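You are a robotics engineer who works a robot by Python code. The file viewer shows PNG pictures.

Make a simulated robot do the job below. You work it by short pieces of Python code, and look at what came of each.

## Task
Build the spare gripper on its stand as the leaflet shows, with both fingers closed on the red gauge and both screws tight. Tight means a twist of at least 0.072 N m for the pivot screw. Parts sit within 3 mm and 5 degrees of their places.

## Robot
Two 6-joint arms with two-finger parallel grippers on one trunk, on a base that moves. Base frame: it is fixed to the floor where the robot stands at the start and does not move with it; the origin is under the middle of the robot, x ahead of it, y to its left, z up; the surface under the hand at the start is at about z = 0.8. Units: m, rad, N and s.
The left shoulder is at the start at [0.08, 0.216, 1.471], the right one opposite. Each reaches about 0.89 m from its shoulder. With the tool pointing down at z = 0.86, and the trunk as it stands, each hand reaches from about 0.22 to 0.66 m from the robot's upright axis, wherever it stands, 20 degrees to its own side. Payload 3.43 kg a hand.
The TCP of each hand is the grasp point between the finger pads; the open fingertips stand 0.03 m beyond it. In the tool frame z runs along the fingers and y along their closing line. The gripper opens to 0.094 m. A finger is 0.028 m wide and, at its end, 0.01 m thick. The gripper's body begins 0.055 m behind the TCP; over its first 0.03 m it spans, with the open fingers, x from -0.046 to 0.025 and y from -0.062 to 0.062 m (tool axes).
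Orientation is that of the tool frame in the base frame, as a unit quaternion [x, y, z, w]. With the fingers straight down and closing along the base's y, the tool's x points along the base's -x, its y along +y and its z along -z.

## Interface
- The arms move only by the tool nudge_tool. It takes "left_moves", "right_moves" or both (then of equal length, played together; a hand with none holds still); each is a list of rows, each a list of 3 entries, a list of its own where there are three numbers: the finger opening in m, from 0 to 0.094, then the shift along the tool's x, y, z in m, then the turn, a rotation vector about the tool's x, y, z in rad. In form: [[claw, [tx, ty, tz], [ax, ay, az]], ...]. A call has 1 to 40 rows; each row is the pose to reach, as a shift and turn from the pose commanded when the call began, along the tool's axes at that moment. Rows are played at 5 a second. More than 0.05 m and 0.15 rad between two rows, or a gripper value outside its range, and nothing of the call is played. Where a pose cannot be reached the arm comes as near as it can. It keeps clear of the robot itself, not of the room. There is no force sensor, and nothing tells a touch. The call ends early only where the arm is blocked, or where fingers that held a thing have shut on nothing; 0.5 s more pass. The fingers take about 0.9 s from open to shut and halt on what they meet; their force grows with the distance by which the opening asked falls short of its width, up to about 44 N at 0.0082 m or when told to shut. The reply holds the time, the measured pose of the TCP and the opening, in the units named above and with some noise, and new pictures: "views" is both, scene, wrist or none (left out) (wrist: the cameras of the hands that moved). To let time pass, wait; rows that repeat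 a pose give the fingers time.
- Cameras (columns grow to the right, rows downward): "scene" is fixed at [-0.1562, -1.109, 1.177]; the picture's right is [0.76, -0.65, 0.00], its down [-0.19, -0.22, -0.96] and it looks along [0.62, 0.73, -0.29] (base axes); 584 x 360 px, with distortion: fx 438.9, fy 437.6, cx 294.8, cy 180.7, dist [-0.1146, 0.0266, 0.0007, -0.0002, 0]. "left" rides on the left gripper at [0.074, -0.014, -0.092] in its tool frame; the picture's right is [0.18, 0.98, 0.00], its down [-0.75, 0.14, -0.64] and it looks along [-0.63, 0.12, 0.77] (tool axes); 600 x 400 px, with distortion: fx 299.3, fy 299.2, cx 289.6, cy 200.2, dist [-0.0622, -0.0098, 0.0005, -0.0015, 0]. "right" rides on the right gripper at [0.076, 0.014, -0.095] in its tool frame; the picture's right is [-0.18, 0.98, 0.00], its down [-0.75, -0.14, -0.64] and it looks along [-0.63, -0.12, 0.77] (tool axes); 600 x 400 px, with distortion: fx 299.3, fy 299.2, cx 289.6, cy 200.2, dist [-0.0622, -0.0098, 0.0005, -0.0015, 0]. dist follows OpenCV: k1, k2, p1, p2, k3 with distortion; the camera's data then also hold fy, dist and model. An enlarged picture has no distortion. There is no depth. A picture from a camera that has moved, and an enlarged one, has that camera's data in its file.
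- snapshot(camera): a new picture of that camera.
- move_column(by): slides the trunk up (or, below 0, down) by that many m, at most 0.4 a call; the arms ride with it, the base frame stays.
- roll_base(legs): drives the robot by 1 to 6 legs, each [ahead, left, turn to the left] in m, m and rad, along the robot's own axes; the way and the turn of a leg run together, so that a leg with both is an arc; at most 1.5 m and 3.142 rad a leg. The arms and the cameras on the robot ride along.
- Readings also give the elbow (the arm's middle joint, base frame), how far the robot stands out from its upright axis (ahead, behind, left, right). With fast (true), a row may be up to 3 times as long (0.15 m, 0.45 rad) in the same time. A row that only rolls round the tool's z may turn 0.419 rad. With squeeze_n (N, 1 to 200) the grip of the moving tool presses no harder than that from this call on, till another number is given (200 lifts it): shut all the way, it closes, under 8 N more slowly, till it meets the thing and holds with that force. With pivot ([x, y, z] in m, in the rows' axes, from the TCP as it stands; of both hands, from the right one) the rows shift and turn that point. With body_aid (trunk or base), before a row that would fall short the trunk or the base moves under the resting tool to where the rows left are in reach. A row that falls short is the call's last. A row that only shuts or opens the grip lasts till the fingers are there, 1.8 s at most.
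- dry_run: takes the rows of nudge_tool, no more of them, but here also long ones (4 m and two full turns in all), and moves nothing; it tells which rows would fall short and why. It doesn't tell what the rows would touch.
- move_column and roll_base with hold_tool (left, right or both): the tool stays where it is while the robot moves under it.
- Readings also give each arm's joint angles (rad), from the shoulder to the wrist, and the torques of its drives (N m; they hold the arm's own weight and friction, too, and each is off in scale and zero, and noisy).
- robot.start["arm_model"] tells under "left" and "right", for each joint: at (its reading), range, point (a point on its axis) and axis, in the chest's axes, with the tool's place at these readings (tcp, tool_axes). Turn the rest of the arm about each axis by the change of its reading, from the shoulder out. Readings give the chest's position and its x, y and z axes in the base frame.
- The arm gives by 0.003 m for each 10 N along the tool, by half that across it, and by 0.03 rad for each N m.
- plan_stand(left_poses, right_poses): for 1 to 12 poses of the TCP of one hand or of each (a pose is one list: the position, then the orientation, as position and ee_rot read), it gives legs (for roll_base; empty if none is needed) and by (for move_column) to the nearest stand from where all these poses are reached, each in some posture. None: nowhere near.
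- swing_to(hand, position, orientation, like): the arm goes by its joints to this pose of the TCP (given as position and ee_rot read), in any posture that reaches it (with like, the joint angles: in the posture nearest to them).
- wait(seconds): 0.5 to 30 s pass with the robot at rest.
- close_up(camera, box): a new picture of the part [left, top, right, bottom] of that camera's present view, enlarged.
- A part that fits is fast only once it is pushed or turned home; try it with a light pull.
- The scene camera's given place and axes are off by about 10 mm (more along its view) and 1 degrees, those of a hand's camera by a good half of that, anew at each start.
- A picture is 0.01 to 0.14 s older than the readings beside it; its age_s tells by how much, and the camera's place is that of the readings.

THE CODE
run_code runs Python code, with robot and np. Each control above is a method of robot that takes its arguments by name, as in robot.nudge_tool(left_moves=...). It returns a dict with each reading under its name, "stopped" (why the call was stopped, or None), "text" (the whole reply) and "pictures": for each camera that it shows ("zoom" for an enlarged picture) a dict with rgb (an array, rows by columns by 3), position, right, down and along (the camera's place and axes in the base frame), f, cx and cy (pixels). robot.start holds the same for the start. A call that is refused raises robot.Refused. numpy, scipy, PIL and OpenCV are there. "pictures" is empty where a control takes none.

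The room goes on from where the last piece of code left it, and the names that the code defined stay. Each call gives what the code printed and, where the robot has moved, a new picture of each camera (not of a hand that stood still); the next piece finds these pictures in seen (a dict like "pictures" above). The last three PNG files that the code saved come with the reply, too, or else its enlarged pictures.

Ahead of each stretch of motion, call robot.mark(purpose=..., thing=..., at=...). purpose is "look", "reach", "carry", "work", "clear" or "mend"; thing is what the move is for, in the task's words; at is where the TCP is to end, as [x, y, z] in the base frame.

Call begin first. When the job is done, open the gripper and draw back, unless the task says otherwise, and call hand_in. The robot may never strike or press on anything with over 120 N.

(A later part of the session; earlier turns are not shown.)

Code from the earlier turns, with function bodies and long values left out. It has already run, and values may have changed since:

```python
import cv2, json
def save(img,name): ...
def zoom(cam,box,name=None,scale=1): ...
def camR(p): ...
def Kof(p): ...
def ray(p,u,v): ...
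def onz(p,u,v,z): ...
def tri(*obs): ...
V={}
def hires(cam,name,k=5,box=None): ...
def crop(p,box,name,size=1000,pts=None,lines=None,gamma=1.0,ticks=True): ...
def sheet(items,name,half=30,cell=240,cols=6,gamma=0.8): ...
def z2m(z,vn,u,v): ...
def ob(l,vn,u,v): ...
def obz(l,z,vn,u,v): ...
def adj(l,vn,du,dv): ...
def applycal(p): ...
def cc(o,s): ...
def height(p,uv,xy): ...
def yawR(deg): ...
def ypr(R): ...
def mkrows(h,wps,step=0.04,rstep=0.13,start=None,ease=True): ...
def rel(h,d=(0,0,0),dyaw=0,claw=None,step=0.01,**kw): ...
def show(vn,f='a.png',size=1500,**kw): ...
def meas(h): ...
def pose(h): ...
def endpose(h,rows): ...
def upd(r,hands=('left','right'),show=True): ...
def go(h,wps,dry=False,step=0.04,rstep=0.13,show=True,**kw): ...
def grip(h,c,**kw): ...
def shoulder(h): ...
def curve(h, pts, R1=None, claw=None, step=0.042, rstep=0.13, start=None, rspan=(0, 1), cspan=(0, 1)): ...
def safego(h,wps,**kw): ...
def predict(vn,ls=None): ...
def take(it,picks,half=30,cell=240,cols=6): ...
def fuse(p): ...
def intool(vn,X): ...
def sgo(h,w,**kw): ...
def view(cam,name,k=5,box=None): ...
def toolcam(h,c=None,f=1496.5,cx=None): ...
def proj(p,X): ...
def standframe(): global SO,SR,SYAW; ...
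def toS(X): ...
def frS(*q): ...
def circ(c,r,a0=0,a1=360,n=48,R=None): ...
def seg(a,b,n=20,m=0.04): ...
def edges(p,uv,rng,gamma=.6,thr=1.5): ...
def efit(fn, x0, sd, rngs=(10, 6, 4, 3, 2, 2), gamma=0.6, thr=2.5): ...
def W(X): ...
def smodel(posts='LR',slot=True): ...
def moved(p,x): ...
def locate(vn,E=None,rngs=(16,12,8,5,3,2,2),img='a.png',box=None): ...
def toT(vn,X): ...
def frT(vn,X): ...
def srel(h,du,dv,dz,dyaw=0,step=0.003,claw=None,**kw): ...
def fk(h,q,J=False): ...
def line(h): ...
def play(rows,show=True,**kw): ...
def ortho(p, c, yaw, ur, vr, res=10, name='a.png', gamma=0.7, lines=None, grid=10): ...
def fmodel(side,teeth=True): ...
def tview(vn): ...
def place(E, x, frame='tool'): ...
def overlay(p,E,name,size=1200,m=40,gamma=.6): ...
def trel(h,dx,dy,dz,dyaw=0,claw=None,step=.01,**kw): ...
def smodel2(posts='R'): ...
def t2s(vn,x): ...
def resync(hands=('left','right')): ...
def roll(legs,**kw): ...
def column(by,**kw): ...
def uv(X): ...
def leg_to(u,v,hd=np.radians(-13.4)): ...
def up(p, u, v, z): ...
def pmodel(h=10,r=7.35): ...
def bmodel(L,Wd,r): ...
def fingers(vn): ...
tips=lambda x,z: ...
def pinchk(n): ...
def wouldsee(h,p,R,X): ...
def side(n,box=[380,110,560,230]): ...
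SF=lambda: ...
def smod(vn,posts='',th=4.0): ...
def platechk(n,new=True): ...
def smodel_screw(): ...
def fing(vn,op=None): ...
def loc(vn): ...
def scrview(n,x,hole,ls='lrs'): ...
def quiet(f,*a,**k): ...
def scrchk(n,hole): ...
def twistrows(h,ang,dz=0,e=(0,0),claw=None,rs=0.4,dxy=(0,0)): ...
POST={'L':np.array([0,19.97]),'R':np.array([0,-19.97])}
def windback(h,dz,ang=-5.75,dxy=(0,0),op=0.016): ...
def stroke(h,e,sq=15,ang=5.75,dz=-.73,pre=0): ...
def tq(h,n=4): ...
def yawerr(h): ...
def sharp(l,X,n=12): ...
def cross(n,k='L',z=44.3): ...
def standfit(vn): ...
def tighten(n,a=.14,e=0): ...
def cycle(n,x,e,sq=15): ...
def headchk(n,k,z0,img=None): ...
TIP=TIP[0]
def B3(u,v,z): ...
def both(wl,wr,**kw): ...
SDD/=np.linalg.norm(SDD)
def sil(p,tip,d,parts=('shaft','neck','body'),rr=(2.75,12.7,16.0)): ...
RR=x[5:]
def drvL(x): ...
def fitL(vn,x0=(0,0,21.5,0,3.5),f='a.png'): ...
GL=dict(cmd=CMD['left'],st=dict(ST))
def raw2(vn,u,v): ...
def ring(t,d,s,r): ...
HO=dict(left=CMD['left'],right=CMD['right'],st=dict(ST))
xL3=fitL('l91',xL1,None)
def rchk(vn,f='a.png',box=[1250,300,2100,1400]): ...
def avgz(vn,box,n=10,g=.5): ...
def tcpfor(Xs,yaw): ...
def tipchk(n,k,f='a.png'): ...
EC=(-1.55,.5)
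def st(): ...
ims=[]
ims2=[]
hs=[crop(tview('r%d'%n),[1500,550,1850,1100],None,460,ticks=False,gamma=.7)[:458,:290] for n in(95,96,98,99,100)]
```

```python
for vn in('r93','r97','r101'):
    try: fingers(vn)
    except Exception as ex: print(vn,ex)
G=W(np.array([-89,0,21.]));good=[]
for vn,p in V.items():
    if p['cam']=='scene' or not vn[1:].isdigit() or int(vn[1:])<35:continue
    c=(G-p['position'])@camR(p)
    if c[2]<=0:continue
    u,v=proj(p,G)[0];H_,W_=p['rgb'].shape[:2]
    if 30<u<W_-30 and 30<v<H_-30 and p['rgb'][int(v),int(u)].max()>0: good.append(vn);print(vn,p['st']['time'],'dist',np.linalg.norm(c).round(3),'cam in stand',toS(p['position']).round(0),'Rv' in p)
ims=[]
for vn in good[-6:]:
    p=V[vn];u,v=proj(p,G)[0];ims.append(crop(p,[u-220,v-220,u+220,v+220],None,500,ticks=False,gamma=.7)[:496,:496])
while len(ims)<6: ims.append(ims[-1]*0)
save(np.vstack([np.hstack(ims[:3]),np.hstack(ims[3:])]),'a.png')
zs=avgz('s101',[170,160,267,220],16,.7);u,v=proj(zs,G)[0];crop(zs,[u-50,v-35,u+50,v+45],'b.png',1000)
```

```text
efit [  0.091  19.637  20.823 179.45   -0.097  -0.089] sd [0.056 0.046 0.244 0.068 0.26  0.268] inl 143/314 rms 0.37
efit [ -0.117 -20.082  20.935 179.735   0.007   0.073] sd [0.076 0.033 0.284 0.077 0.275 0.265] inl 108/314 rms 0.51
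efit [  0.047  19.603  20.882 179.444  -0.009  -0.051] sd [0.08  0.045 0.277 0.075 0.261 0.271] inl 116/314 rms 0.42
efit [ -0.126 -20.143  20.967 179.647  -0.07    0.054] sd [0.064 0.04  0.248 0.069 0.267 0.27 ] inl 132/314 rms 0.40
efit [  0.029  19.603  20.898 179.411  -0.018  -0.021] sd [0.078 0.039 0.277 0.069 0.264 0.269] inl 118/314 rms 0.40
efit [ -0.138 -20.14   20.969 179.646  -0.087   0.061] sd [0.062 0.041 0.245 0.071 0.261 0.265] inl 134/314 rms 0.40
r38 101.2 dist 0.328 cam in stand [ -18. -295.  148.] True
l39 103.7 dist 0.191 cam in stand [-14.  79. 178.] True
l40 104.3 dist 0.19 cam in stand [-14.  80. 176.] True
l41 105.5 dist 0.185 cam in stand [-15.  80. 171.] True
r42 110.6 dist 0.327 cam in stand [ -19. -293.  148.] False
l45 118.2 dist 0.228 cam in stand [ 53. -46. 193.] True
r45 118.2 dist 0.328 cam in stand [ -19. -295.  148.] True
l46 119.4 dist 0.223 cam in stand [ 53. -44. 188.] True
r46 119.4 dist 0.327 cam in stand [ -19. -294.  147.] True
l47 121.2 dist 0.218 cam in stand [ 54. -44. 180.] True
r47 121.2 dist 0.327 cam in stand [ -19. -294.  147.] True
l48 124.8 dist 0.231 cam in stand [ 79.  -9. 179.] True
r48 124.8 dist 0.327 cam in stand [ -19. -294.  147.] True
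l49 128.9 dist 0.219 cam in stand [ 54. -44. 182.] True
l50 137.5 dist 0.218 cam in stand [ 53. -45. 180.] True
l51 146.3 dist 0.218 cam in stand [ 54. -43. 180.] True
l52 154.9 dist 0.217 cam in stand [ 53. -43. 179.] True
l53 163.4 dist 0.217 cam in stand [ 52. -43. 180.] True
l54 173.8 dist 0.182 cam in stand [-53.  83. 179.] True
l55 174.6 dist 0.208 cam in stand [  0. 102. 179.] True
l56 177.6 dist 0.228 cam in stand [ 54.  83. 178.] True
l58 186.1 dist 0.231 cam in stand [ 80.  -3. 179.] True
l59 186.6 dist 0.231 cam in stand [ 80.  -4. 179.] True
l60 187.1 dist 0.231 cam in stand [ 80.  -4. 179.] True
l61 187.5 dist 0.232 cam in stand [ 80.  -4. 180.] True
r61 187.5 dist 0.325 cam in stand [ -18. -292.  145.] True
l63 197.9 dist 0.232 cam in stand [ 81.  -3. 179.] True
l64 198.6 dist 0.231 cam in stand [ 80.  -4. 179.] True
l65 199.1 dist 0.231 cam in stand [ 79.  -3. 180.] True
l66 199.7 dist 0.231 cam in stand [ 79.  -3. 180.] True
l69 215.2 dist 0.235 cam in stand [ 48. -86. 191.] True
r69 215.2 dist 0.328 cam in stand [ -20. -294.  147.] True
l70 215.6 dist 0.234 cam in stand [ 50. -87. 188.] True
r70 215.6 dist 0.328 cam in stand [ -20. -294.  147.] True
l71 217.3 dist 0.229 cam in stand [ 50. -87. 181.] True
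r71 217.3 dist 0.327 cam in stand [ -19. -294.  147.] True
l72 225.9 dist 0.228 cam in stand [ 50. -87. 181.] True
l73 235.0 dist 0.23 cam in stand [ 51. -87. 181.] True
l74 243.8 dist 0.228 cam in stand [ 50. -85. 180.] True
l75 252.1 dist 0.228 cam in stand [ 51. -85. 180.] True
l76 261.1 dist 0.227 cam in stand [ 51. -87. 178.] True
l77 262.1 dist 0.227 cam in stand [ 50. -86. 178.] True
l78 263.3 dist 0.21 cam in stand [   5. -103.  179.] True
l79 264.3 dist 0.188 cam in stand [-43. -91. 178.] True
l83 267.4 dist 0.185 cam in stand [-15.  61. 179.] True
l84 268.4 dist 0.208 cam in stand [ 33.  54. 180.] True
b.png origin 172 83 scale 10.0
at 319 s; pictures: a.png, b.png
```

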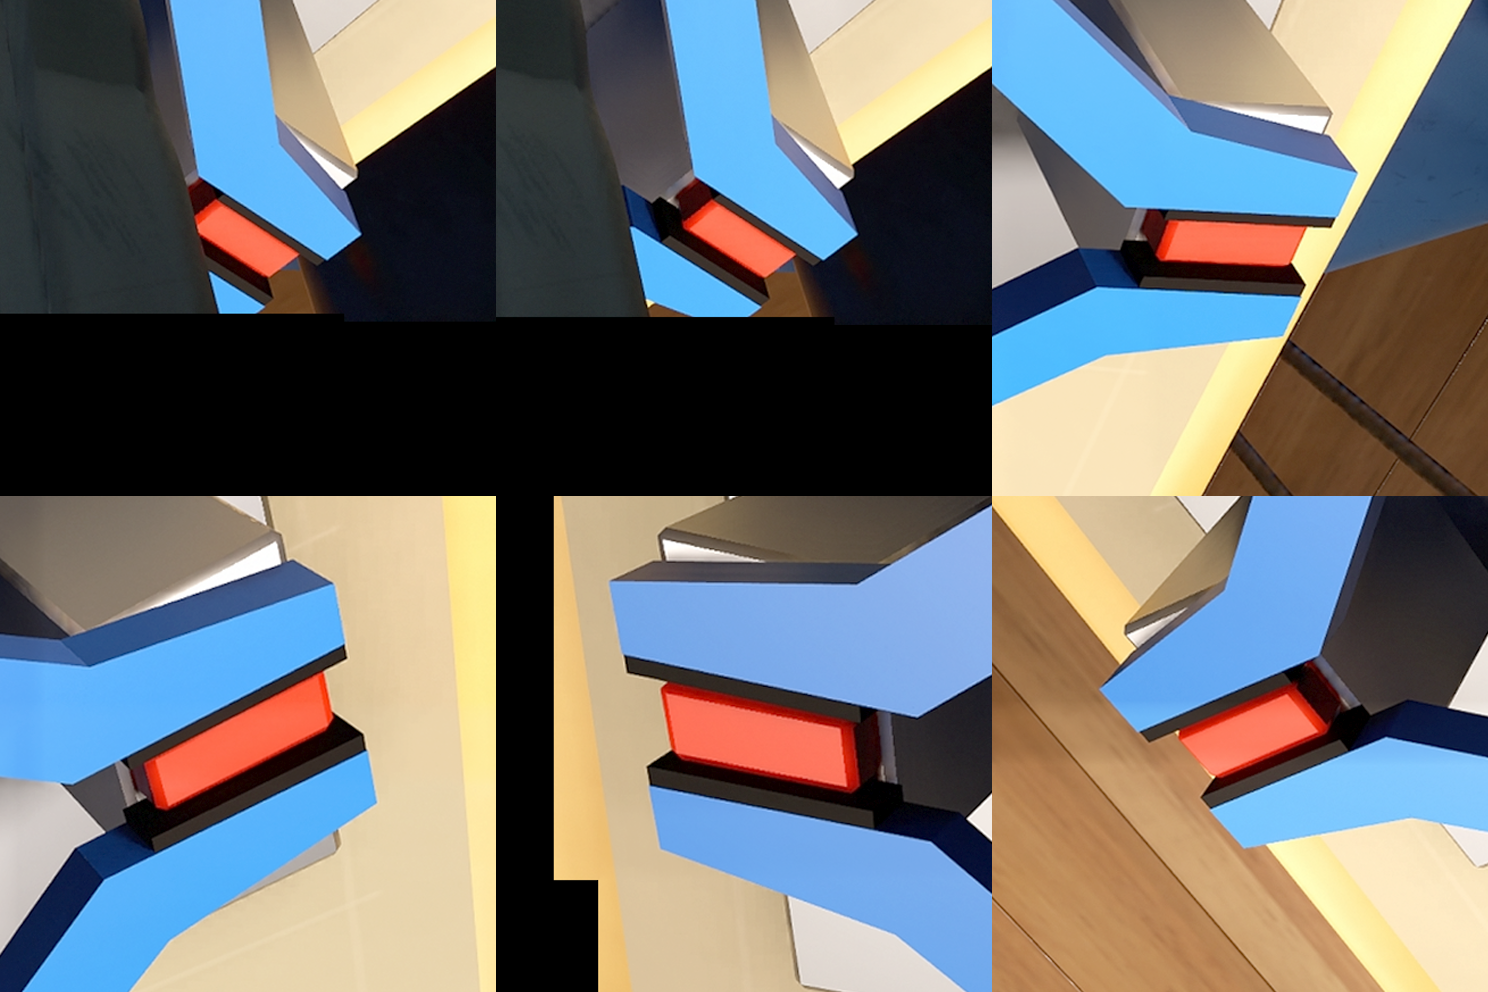

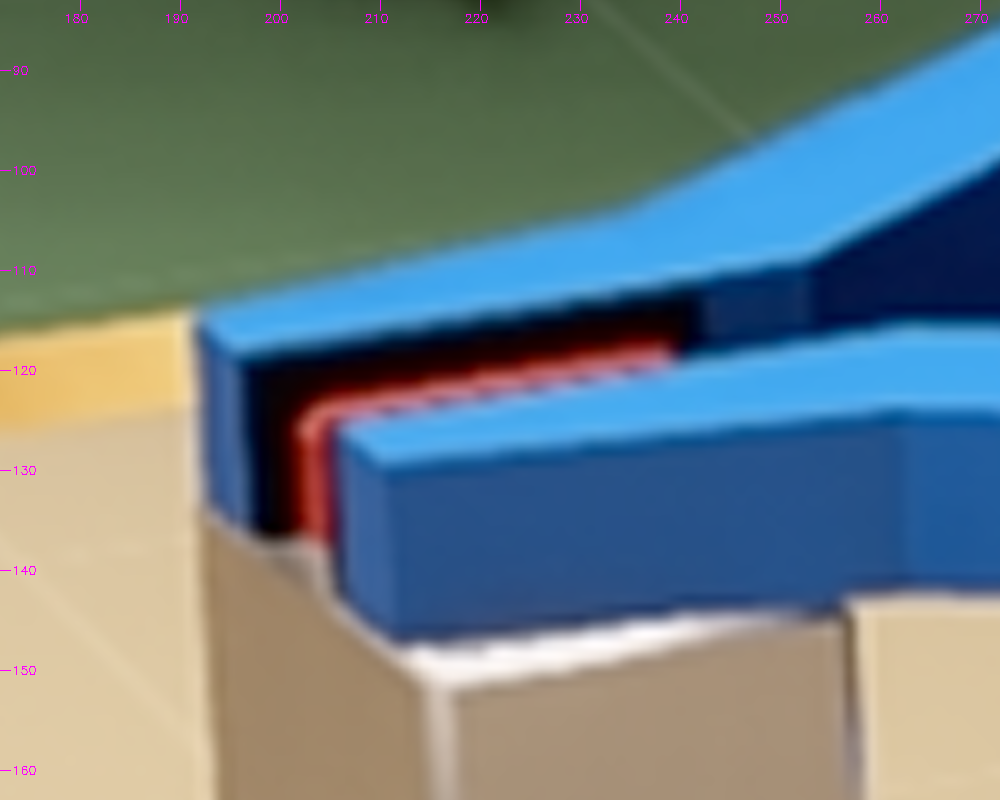

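```python
def px(vn,x,y,ox):
    p=V[vn];u,v=proj(p,G)[0];return (p,int(u-220)+(x-ox)*.88,int(v-220)+(y-496)*.88)
A=lambda x,y:px('l79',x,y,0);B=lambda x,y:px('l83',x,y,496)
for nm,a,b in[('R pad front',(347,657),(648,768)),('R pad back',(127,768),(873,810)),('L pad front',(363,736),(627,671)),('L pad back',(147,836),(862,724)),('gauge L front',(331,723),(662,685)),('gauge L back',(160,810),(853,724)),('R outer tip',(333,584),(660,849)),('L outer tip',(376,803),(610,581))]:
    X,er=tri(A(*a),B(*b));print(nm,toS(X).round(2),er)
zg=toS(tri(A(331,723),B(662,685))[0])[2]
for q in[(669,752),(860,790),(662,685),(853,724)]: print('gauge',toS(onz(*B(*q),SO[2]+zg/1000)).round(2))
for vn in('l79','l83'):fingers(vn)
ims=[ortho(V[vn],W(np.array([-89,0,z_])),SYAW,(-14,14),(-10,10),26,None,.55,grid=5)[:515,:725] for z_ in(21,zg) for vn in('l79','l83')]
save(np.vstack([np.hstack(ims[:2]),np.hstack(ims[2:])]),'a.png')
```

```text
R pad front [-97.96  -3.66  20.81] [0.0001, 0.0001]
R pad back [-78.94  -3.65  20.39] [5e-05, 5e-05]
L pad front [-98.05   4.4   20.84] [2e-05, 2e-05]
L pad back [-78.97   3.8   20.49] [9e-05, 9e-05]
gauge L front [-96.5    2.99  18.55] [2e-05, 2e-05]
gauge L back [-80.82   2.96  18.54] [0.00018, 0.00018]
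R outer tip [-97.99 -10.78  21.14] [1e-05, 1e-05]
L outer tip [-97.96  11.48  20.98] [3e-05, 3e-05]
gauge [-96.93  -2.77  18.55]
gauge [-80.68  -2.8   18.55]
gauge [-96.48   2.99  18.55]
gauge [-80.62   2.95  18.55]
efit [  0.043  19.86   20.849 179.699   0.114  -0.194] sd [0.031 0.101 0.136 0.094 0.136 0.109] inl 180/314 rms 0.31
efit [ -0.152 -20.027  21.099 179.814  -0.121   0.127] sd [0.024 0.055 0.109 0.052 0.098 0.166] inl 221/314 rms 0.50
efit [  0.006  19.621  21.023 179.506  -0.035  -0.164] sd [0.019 0.038 0.135 0.031 0.101 0.199] inl 205/314 rms 0.56
efit [ -0.053 -20.213  20.844 179.719   0.128   0.008] sd [0.031 0.096 0.173 0.07  0.135 0.113] inl 194/314 rms 0.41
at 319 s; pictures: a.png
```

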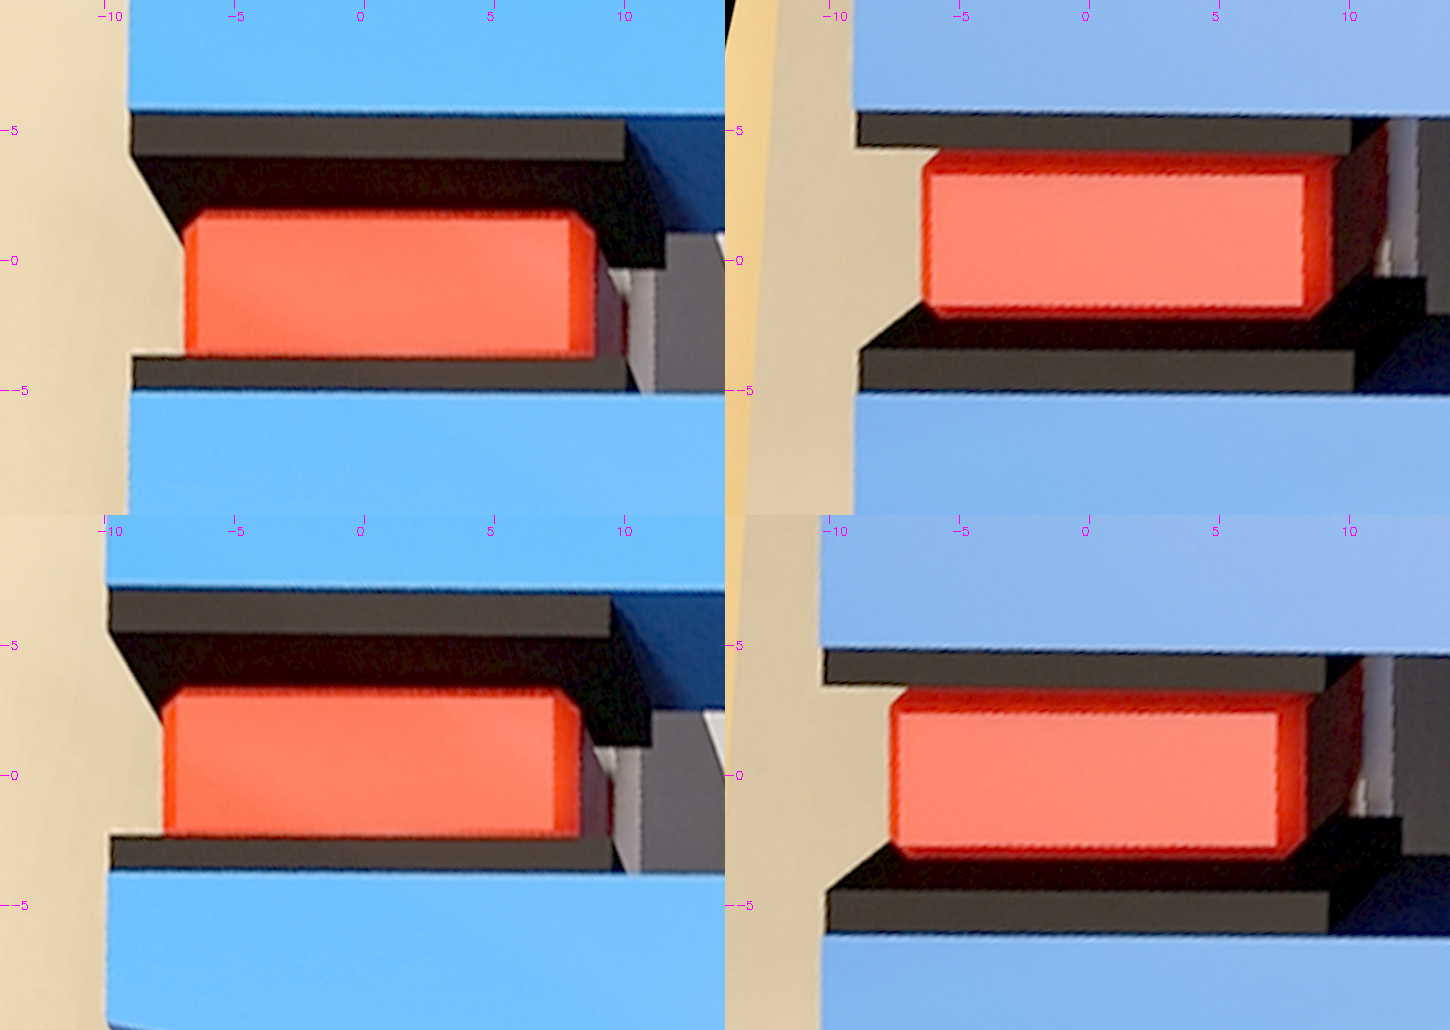

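```python
p,R=pose('right');y0=ypr(R)[0];tgt,Rt_=HO['right']
up1=(p+[0,0,.003],yawR(y0+2.3),None,.04);up2=(p+[0,0,.012],yawR(y0+2.3),None,.04)
sh=shoulder('right');a0=np.arctan2(*(p-sh)[1::-1]);a1=np.arctan2(*(tgt-sh)[1::-1])
pts=[p+[0,0,.027]]+[[*(sh[:2]+r_*np.array([np.cos(a0+(a1-a0)*t),np.sin(a0+(a1-a0)*t)])),z_] for t,r_,z_ in((.38,.515,1.088),(.72,.50,1.085),(.96,.52,1.068))]+[tgt]
w=[up1,up2]+curve('right',pts,Rt_,start=up2[:2],rspan=(.04,.95))
print([ (q[0]-p).round(3).tolist() for q in w[:5]])
robot.mark(purpose='carry',thing='screwdriver',at=tgt.tolist())
sgo('right',w)
robot.mark(purpose='reach',thing='screwdriver',at=HO['left'][0].tolist())
sgo('left',curve('left',[HO['left'][0]],None,.046,step=.025),squeeze_n=35)
view('right','r102',5,[150,10,450,260]);view('left','l102',5,[200,0,400,260]);xL4=fitL('l102',xL3,'b.png');print(xL3)
rchk('r102')
```

```text
[[0.0, 0.0, 0.003], [0.0, 0.0, 0.012], [0.005, 0.007, 0.027], [0.03, 0.04, 0.027], [0.055, 0.074, 0.026]]
t 324.0 right cmd [0.6708 0.4068 1.032 ] err mm [ 0.9 -0.6  2.5] ypr [31.58 -0.13  0.39] open 0.0285 
   q [-0.506, 0.508, 0.0, 1.293, 0.005, -1.798, -0.278] tq [-0.63, 12.97, 0.06, 3.8, 0.03, 0.01, -0.11] chest 1.5011
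t 325.1 left cmd [0.6607 0.424  0.9813] err mm [ 0.8  1.4 -1.6] ypr [-87.78 -31.51 -85.92] open 0.0471 
   q [-0.052, -0.054, 0.0, 1.272, 1.859, -0.771, -2.018] tq [0.16, 7.48, -0.38, 5.02, 0.91, -0.4, 0.03] chest 1.5018
r102 cam in cmd tool [ 0.0776  0.0135 -0.0965] [-0.511  -0.6104  1.6786]
l102 cam in cmd tool [ 0.0761 -0.0151 -0.0918] [-0.5809 -0.4822  1.3247]
efit [-0.    -0.362 22.464 -0.049  4.694] sd [0.01  0.11  0.788 0.142 1.095] inl 35/96 rms 0.39
b.png origin 1300 50 scale 0.72
[-0.      0.0774 23.5534 -0.1743  5.4978]
a.png origin 1250 300 scale 0.9091
at 325 s; pictures: scene, right, left, b.png, a.png
```

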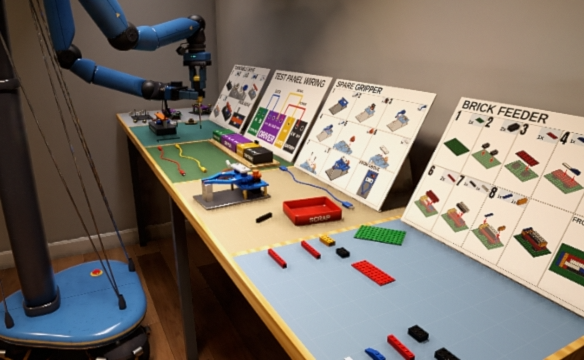

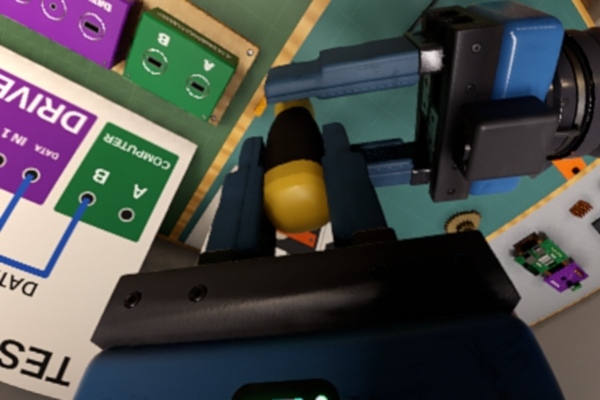

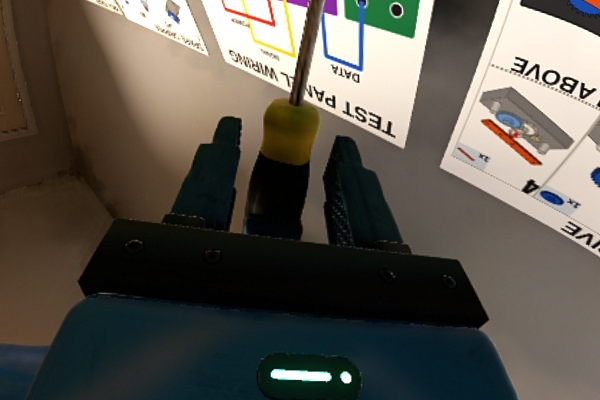

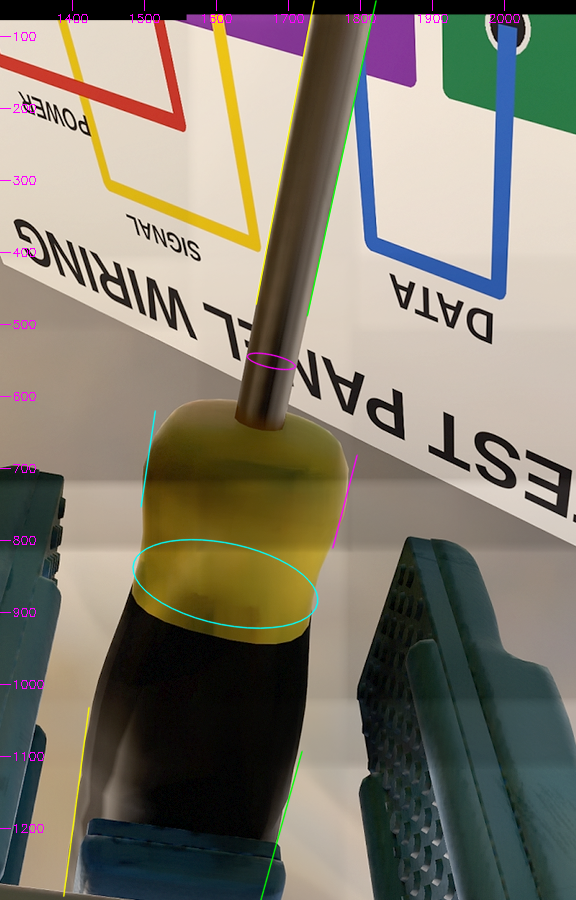

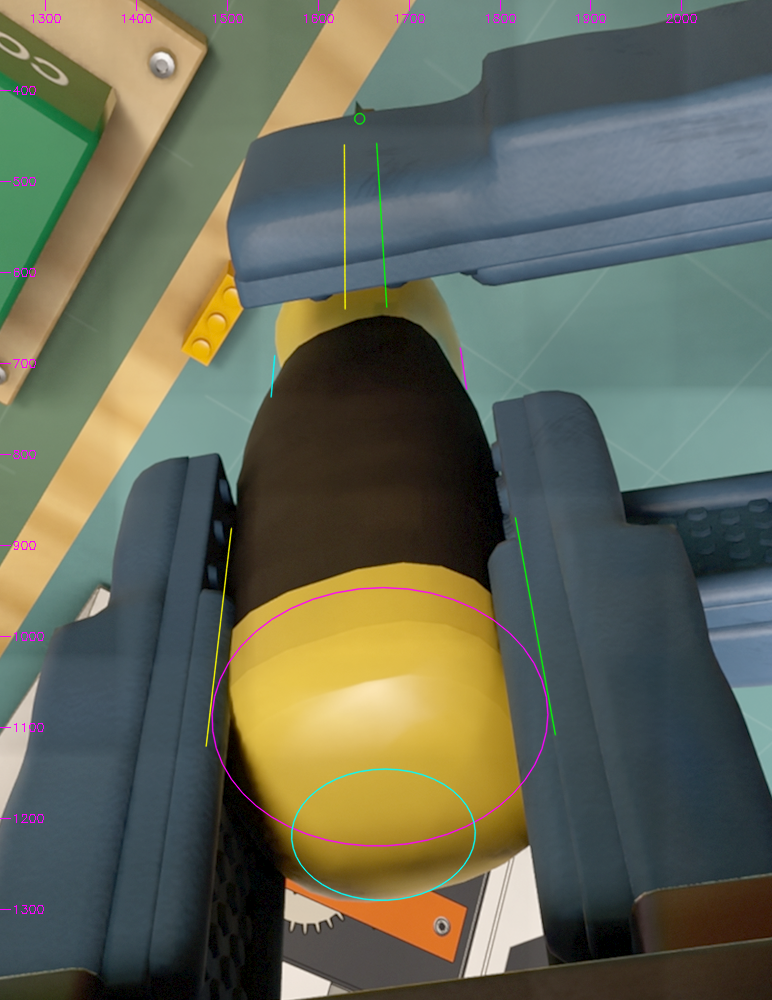

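```python
d=[-.0032,-.0004,-.0015]
r=play({'left':[[.04,d,[0,0,0]],[0.0,d,[0,0,0]]]},squeeze_n=35)
view('left','l103',5,[200,0,400,260]);xL5=fitL('l103',xL3,'a.png')
```

```text
t 326.4 left cmd [0.6597 0.4249 0.9846] err mm [-0.1 -0.7 -1.6] ypr [-87.56 -31.57 -85.8 ] open 0.0312 
   q [-0.051, -0.063, 0.0, 1.295, 1.843, -0.77, -1.995] tq [-0.01, 5.74, -0.44, 4.25, 0.85, -0.27, -0.01] chest 1.5018
l103 cam in cmd tool [ 0.0754 -0.014  -0.0911] [-0.5799 -0.4801  1.3227]
efit [-0.     0.13  22.975  0.1    5.253] sd [0.01  0.142 1.099 0.167 1.262] inl 36/96 rms 0.49
a.png origin 1300 50 scale 0.72
at 326 s; pictures: scene, left, a.png
```

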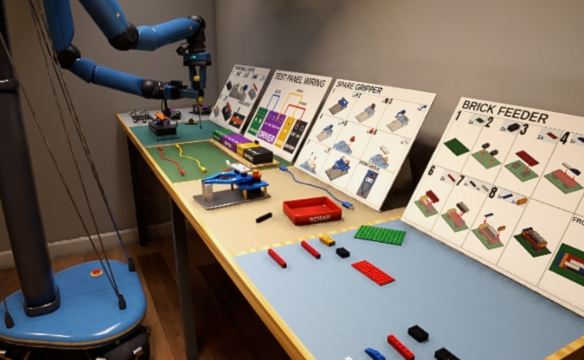

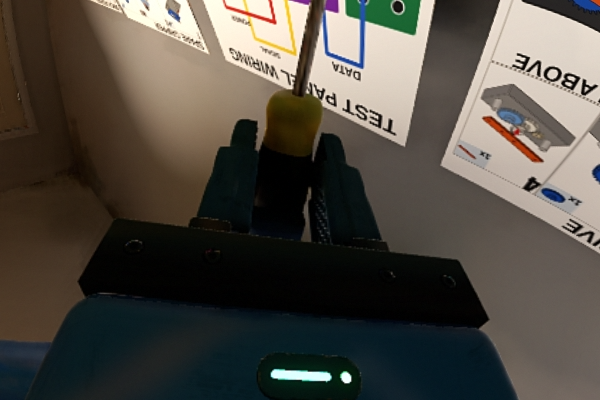

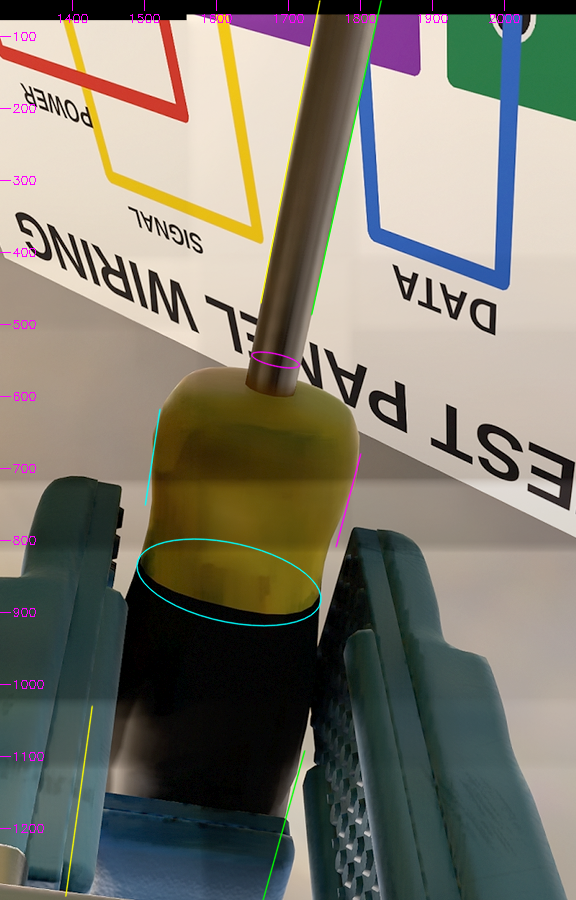

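```python
p,R=pose('right');top=p*[1,1,0]+[0,0,1.1]
robot.mark(purpose='clear',thing='screwdriver',at=top.tolist())
sgo('right',[(p,None,.056),(p+[0,0,.018],None,.056),(p+[0,0,.052],None,.056),(top,None,.056)])
p,R=pose('left');g,Rg=GL['cmd'];hov=g+[0,0,.008]
w1=curve('left',[(g*.7+p*.3)*[1,1,0]+[0,0,.99],g+[0,0,.1]],Rg)
w=w1[:-1]+[(g+[0,0,.092],Rg),(g+[0,0,.062],Rg),(g+[0,0,.025],Rg),(hov,Rg)]
r=go('left',w,dry=True,rstep=.148)
if 'every row is in reach' in r['text']:
    robot.mark(purpose='carry',thing='screwdriver',at=g.tolist());go('left',w,rstep=.148)
    view('left','l104',5);fitL('l104',xL3,'a.png');view('scene','s104',6,[150,70,250,150]);show('s104','b.png',1000)
else: save(np.zeros((8,8,3),np.uint8),'a.png')
```

```text
t 328.1 right cmd [0.6708 0.4068 1.1   ] err mm [-1.  -2.3  1.2] ypr [31.69 -0.27  0.31] open 0.0565 
   q [-0.504, 0.546, 0.0, 1.443, 0.003, -1.986, -0.279] tq [-1.5, 13.56, 0.0, 3.05, -0.05, 0.16, -0.01] chest 1.5009
24 every row is in reach
t 333.4 left cmd [0.7389 0.5974 0.8415] err mm [-0.4 -1.3 -2.8] ypr [75.87  0.14  0.18] open 0.0312 
   q [0.052, 0.492, 0.0, 0.691, 0.0, -1.183, 1.503] tq [-0.13, 14.58, -0.8, 4.31, 0.16, -0.02, -0.09] chest 1.5009
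l104 cam in cmd tool [ 0.0759 -0.0135 -0.0894] [-0.5793 -0.4822  1.3293]
efit [-0.     0.1   23.457 -0.282  4.067] sd [0.01  0.117 0.812 0.137 1.028] inl 36/96 rms 0.31
a.png origin 1300 50 scale 0.72
b.png origin 1088 530 scale 1.6103
at 333 s; pictures: scene, right, left, a.png, b.png
```

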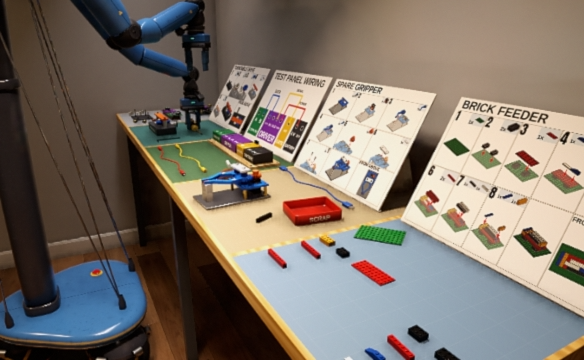

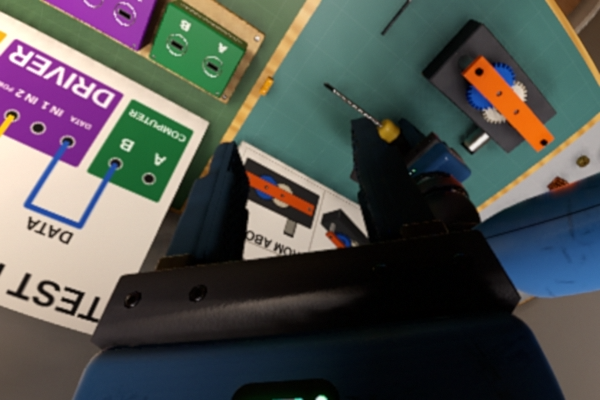

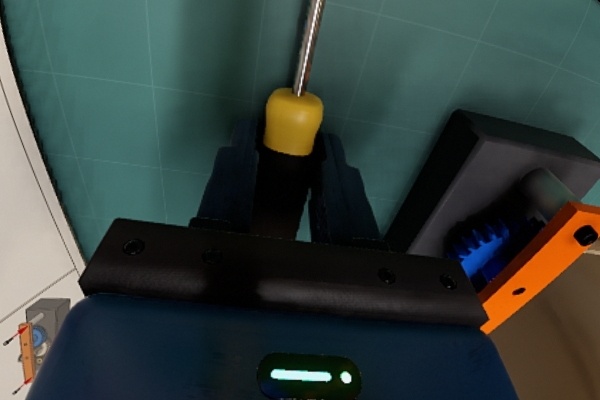

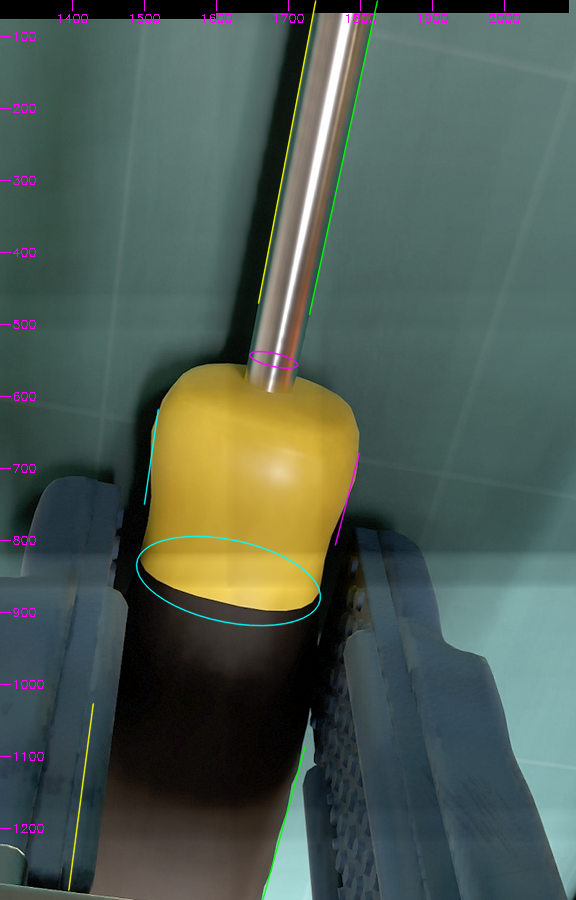

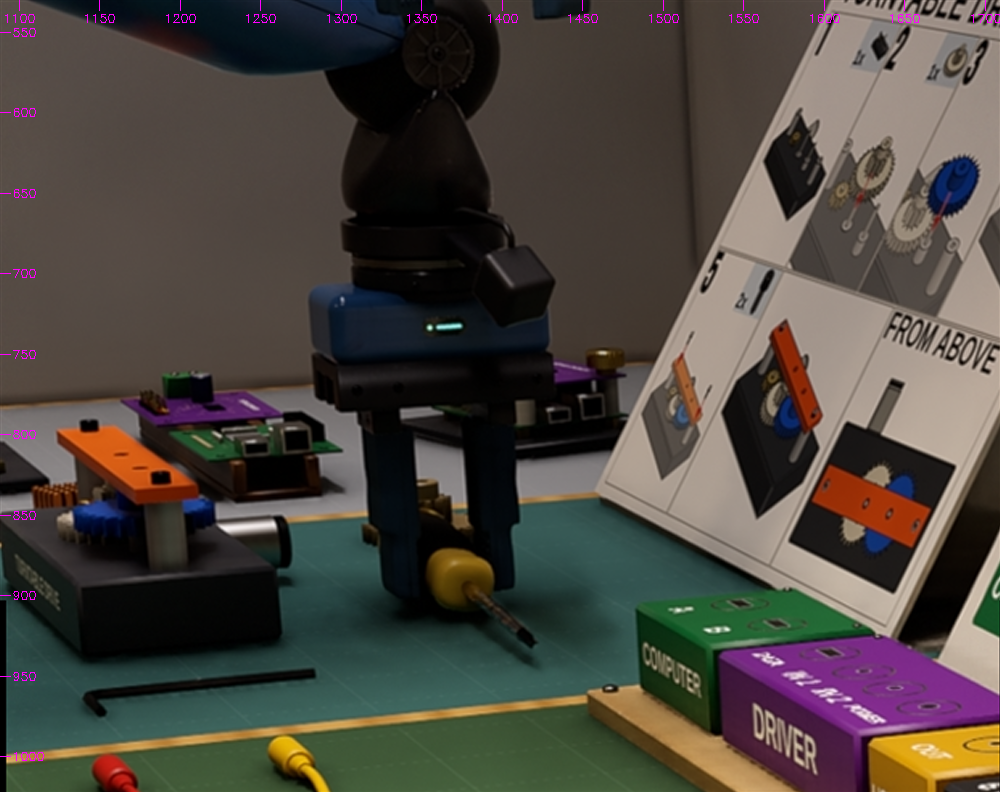

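```python
rel('left',(0,0,-.0052),step=.003)
p,R=pose('left');top=p+[0,0,.11]
robot.mark(purpose='clear',thing='screwdriver',at=top.tolist())
sgo('left',[(p,None,.056),(p+[0,0,.02],None,.056),(p+[0,0,.058],None,.06),(p+[0,0,.095],None,.07),(top,None,.07)])
view('left','l105',5);view('scene','s105',6,[190,130,290,220])
show('l105','a.png',1100,lines=sil(V['l105'],TIP,SDD,rr=RR))
standfit('s105');fingers('s105');fingers('s93')
zs=avgz('s105',[185,152,282,212],12,.8);crop(zs,[0,0,zs['rgb'].shape[1],zs['rgb'].shape[0]],'b.png',1400,ticks=False)
a=robot.start['pictures']['scene']['rgb'];b=robot.snapshot(camera='scene')['pictures']['scene']['rgb']
save(cv2.resize(np.vstack([a[50:,90:],b[50:,90:]]),None,fx=2.2,fy=2.2,interpolation=cv2.INTER_CUBIC),'c.png')
```

```text
t 334.2 left cmd [0.7389 0.5974 0.8363] err mm [-0.3  0.6 -1.8] ypr [75.87  0.14  0.18] open 0.0312 
   q [0.054, 0.508, 0.0, 0.646, 0.0, -1.154, 1.503] tq [-0.01, 15.35, -0.33, 3.95, 0.17, 0.0, -0.04] chest 1.5009
t 336.0 left cmd [0.7389 0.5974 0.9463] err mm [-1.2 -2.1 -1.4] ypr [75.87  0.07  0.09] open 0.0704 
   q [0.051, 0.365, 0.0, 1.243, 0.0, -1.606, 1.504] tq [-0.64, 14.37, -0.61, 4.7, -0.01, 0.04, 0.03] chest 1.5009
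l105 cam in cmd tool [ 0.0765 -0.0126 -0.0905] [-0.5778 -0.4851  1.3309]
a.png origin 0 0 scale 0.3275
efit [ 0.161 -0.036  0.537  0.     0.082  0.343] sd [0.157 0.273 0.119 0.094 0.102 0.08 ] inl 179/240 rms 0.45
efit [  0.157  20.004  21.28  179.805  -0.077   0.319] sd [0.155 0.269 0.111 0.284 0.109 0.168] inl 195/314 rms 0.41
efit [ -0.058 -19.881  21.298 179.991  -0.061   0.187] sd [0.157 0.265 0.104 0.372 0.125 0.17 ] inl 217/314 rms 0.50
efit [  0.157  20.003  21.257 179.778  -0.076   0.371] sd [0.157 0.269 0.111 0.298 0.114 0.17 ] inl 199/314 rms 0.45
efit [ -0.046 -19.895  21.281 179.941  -0.075   0.176] sd [0.166 0.267 0.104 0.407 0.133 0.17 ] inl 220/314 rms 0.51
b.png origin 0 0 scale 2.3973
at 336 s; pictures: scene, left, a.png, b.png, c.png
```

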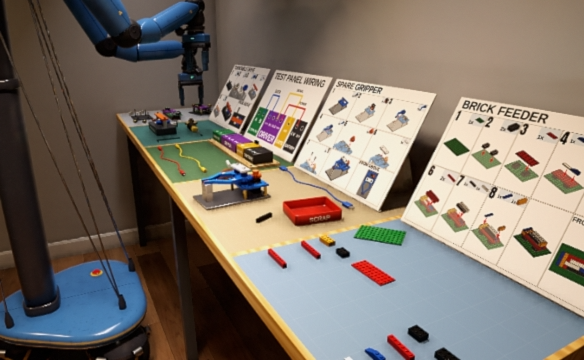

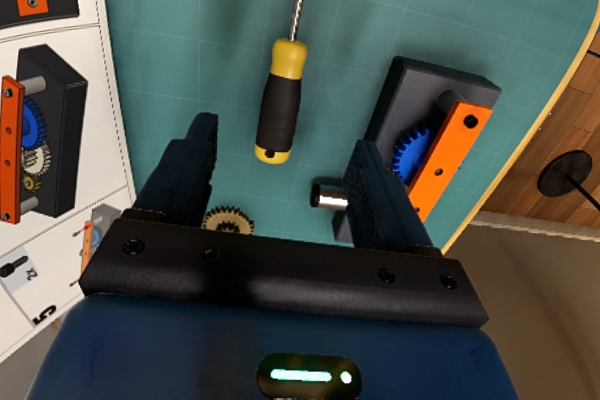

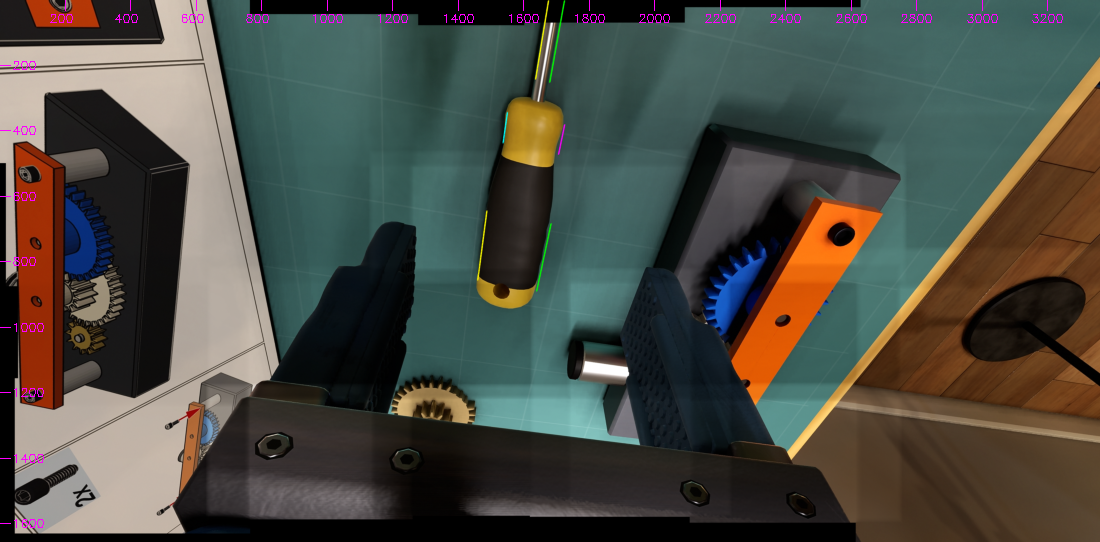

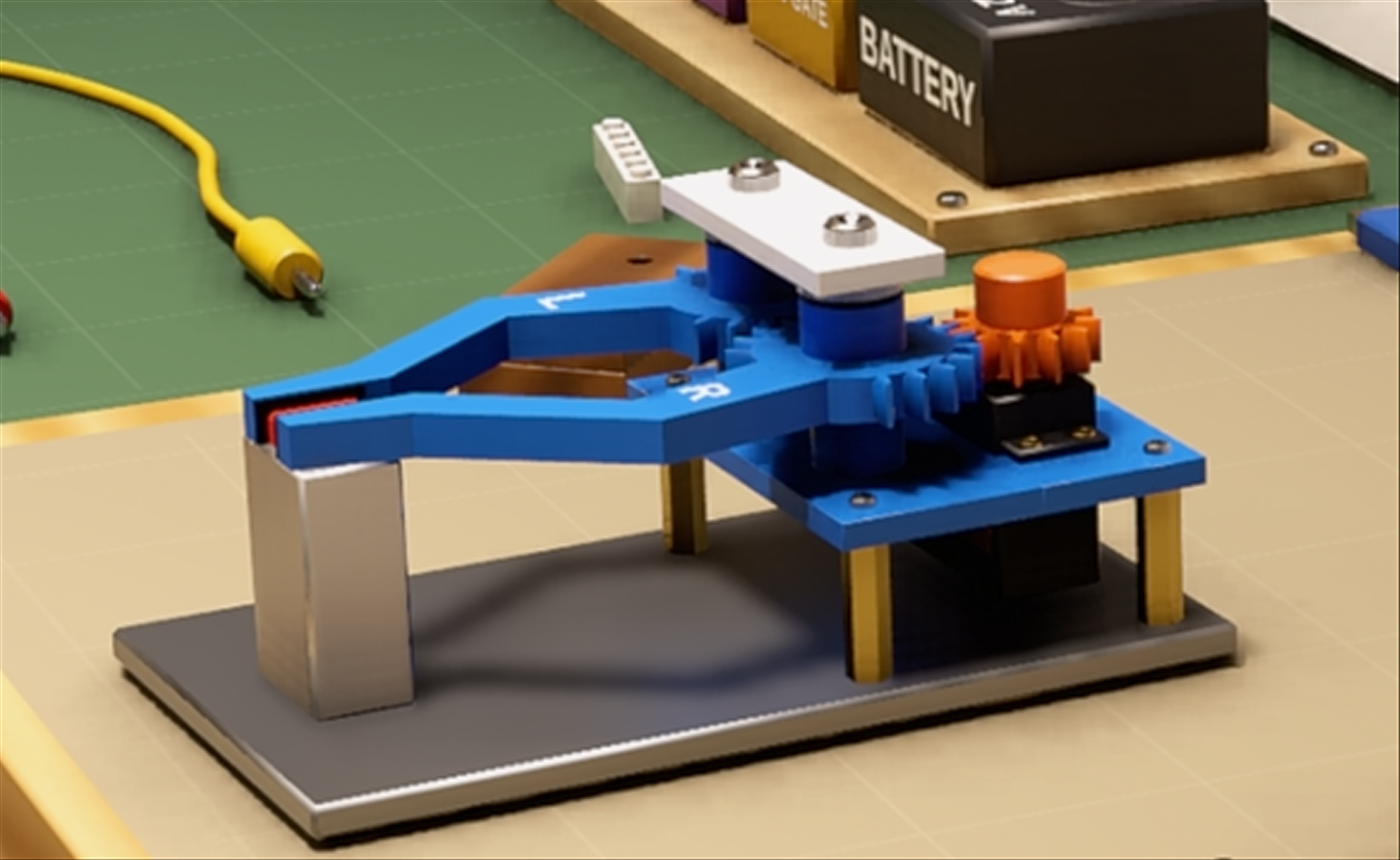

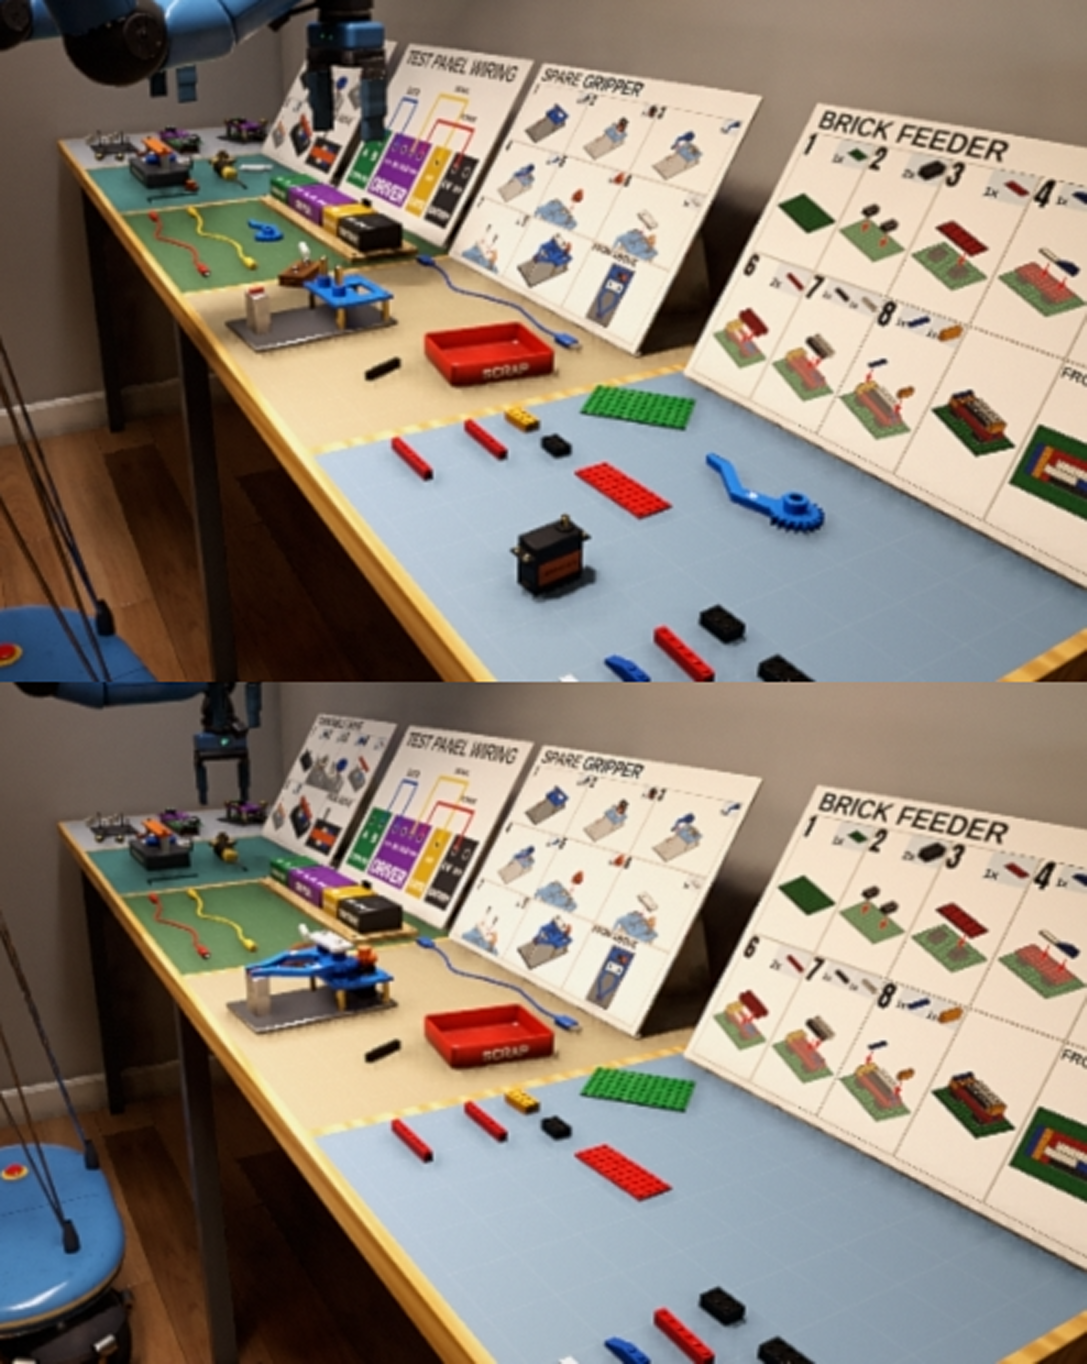

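Request:
hand_in()

```text
Handed in.
```

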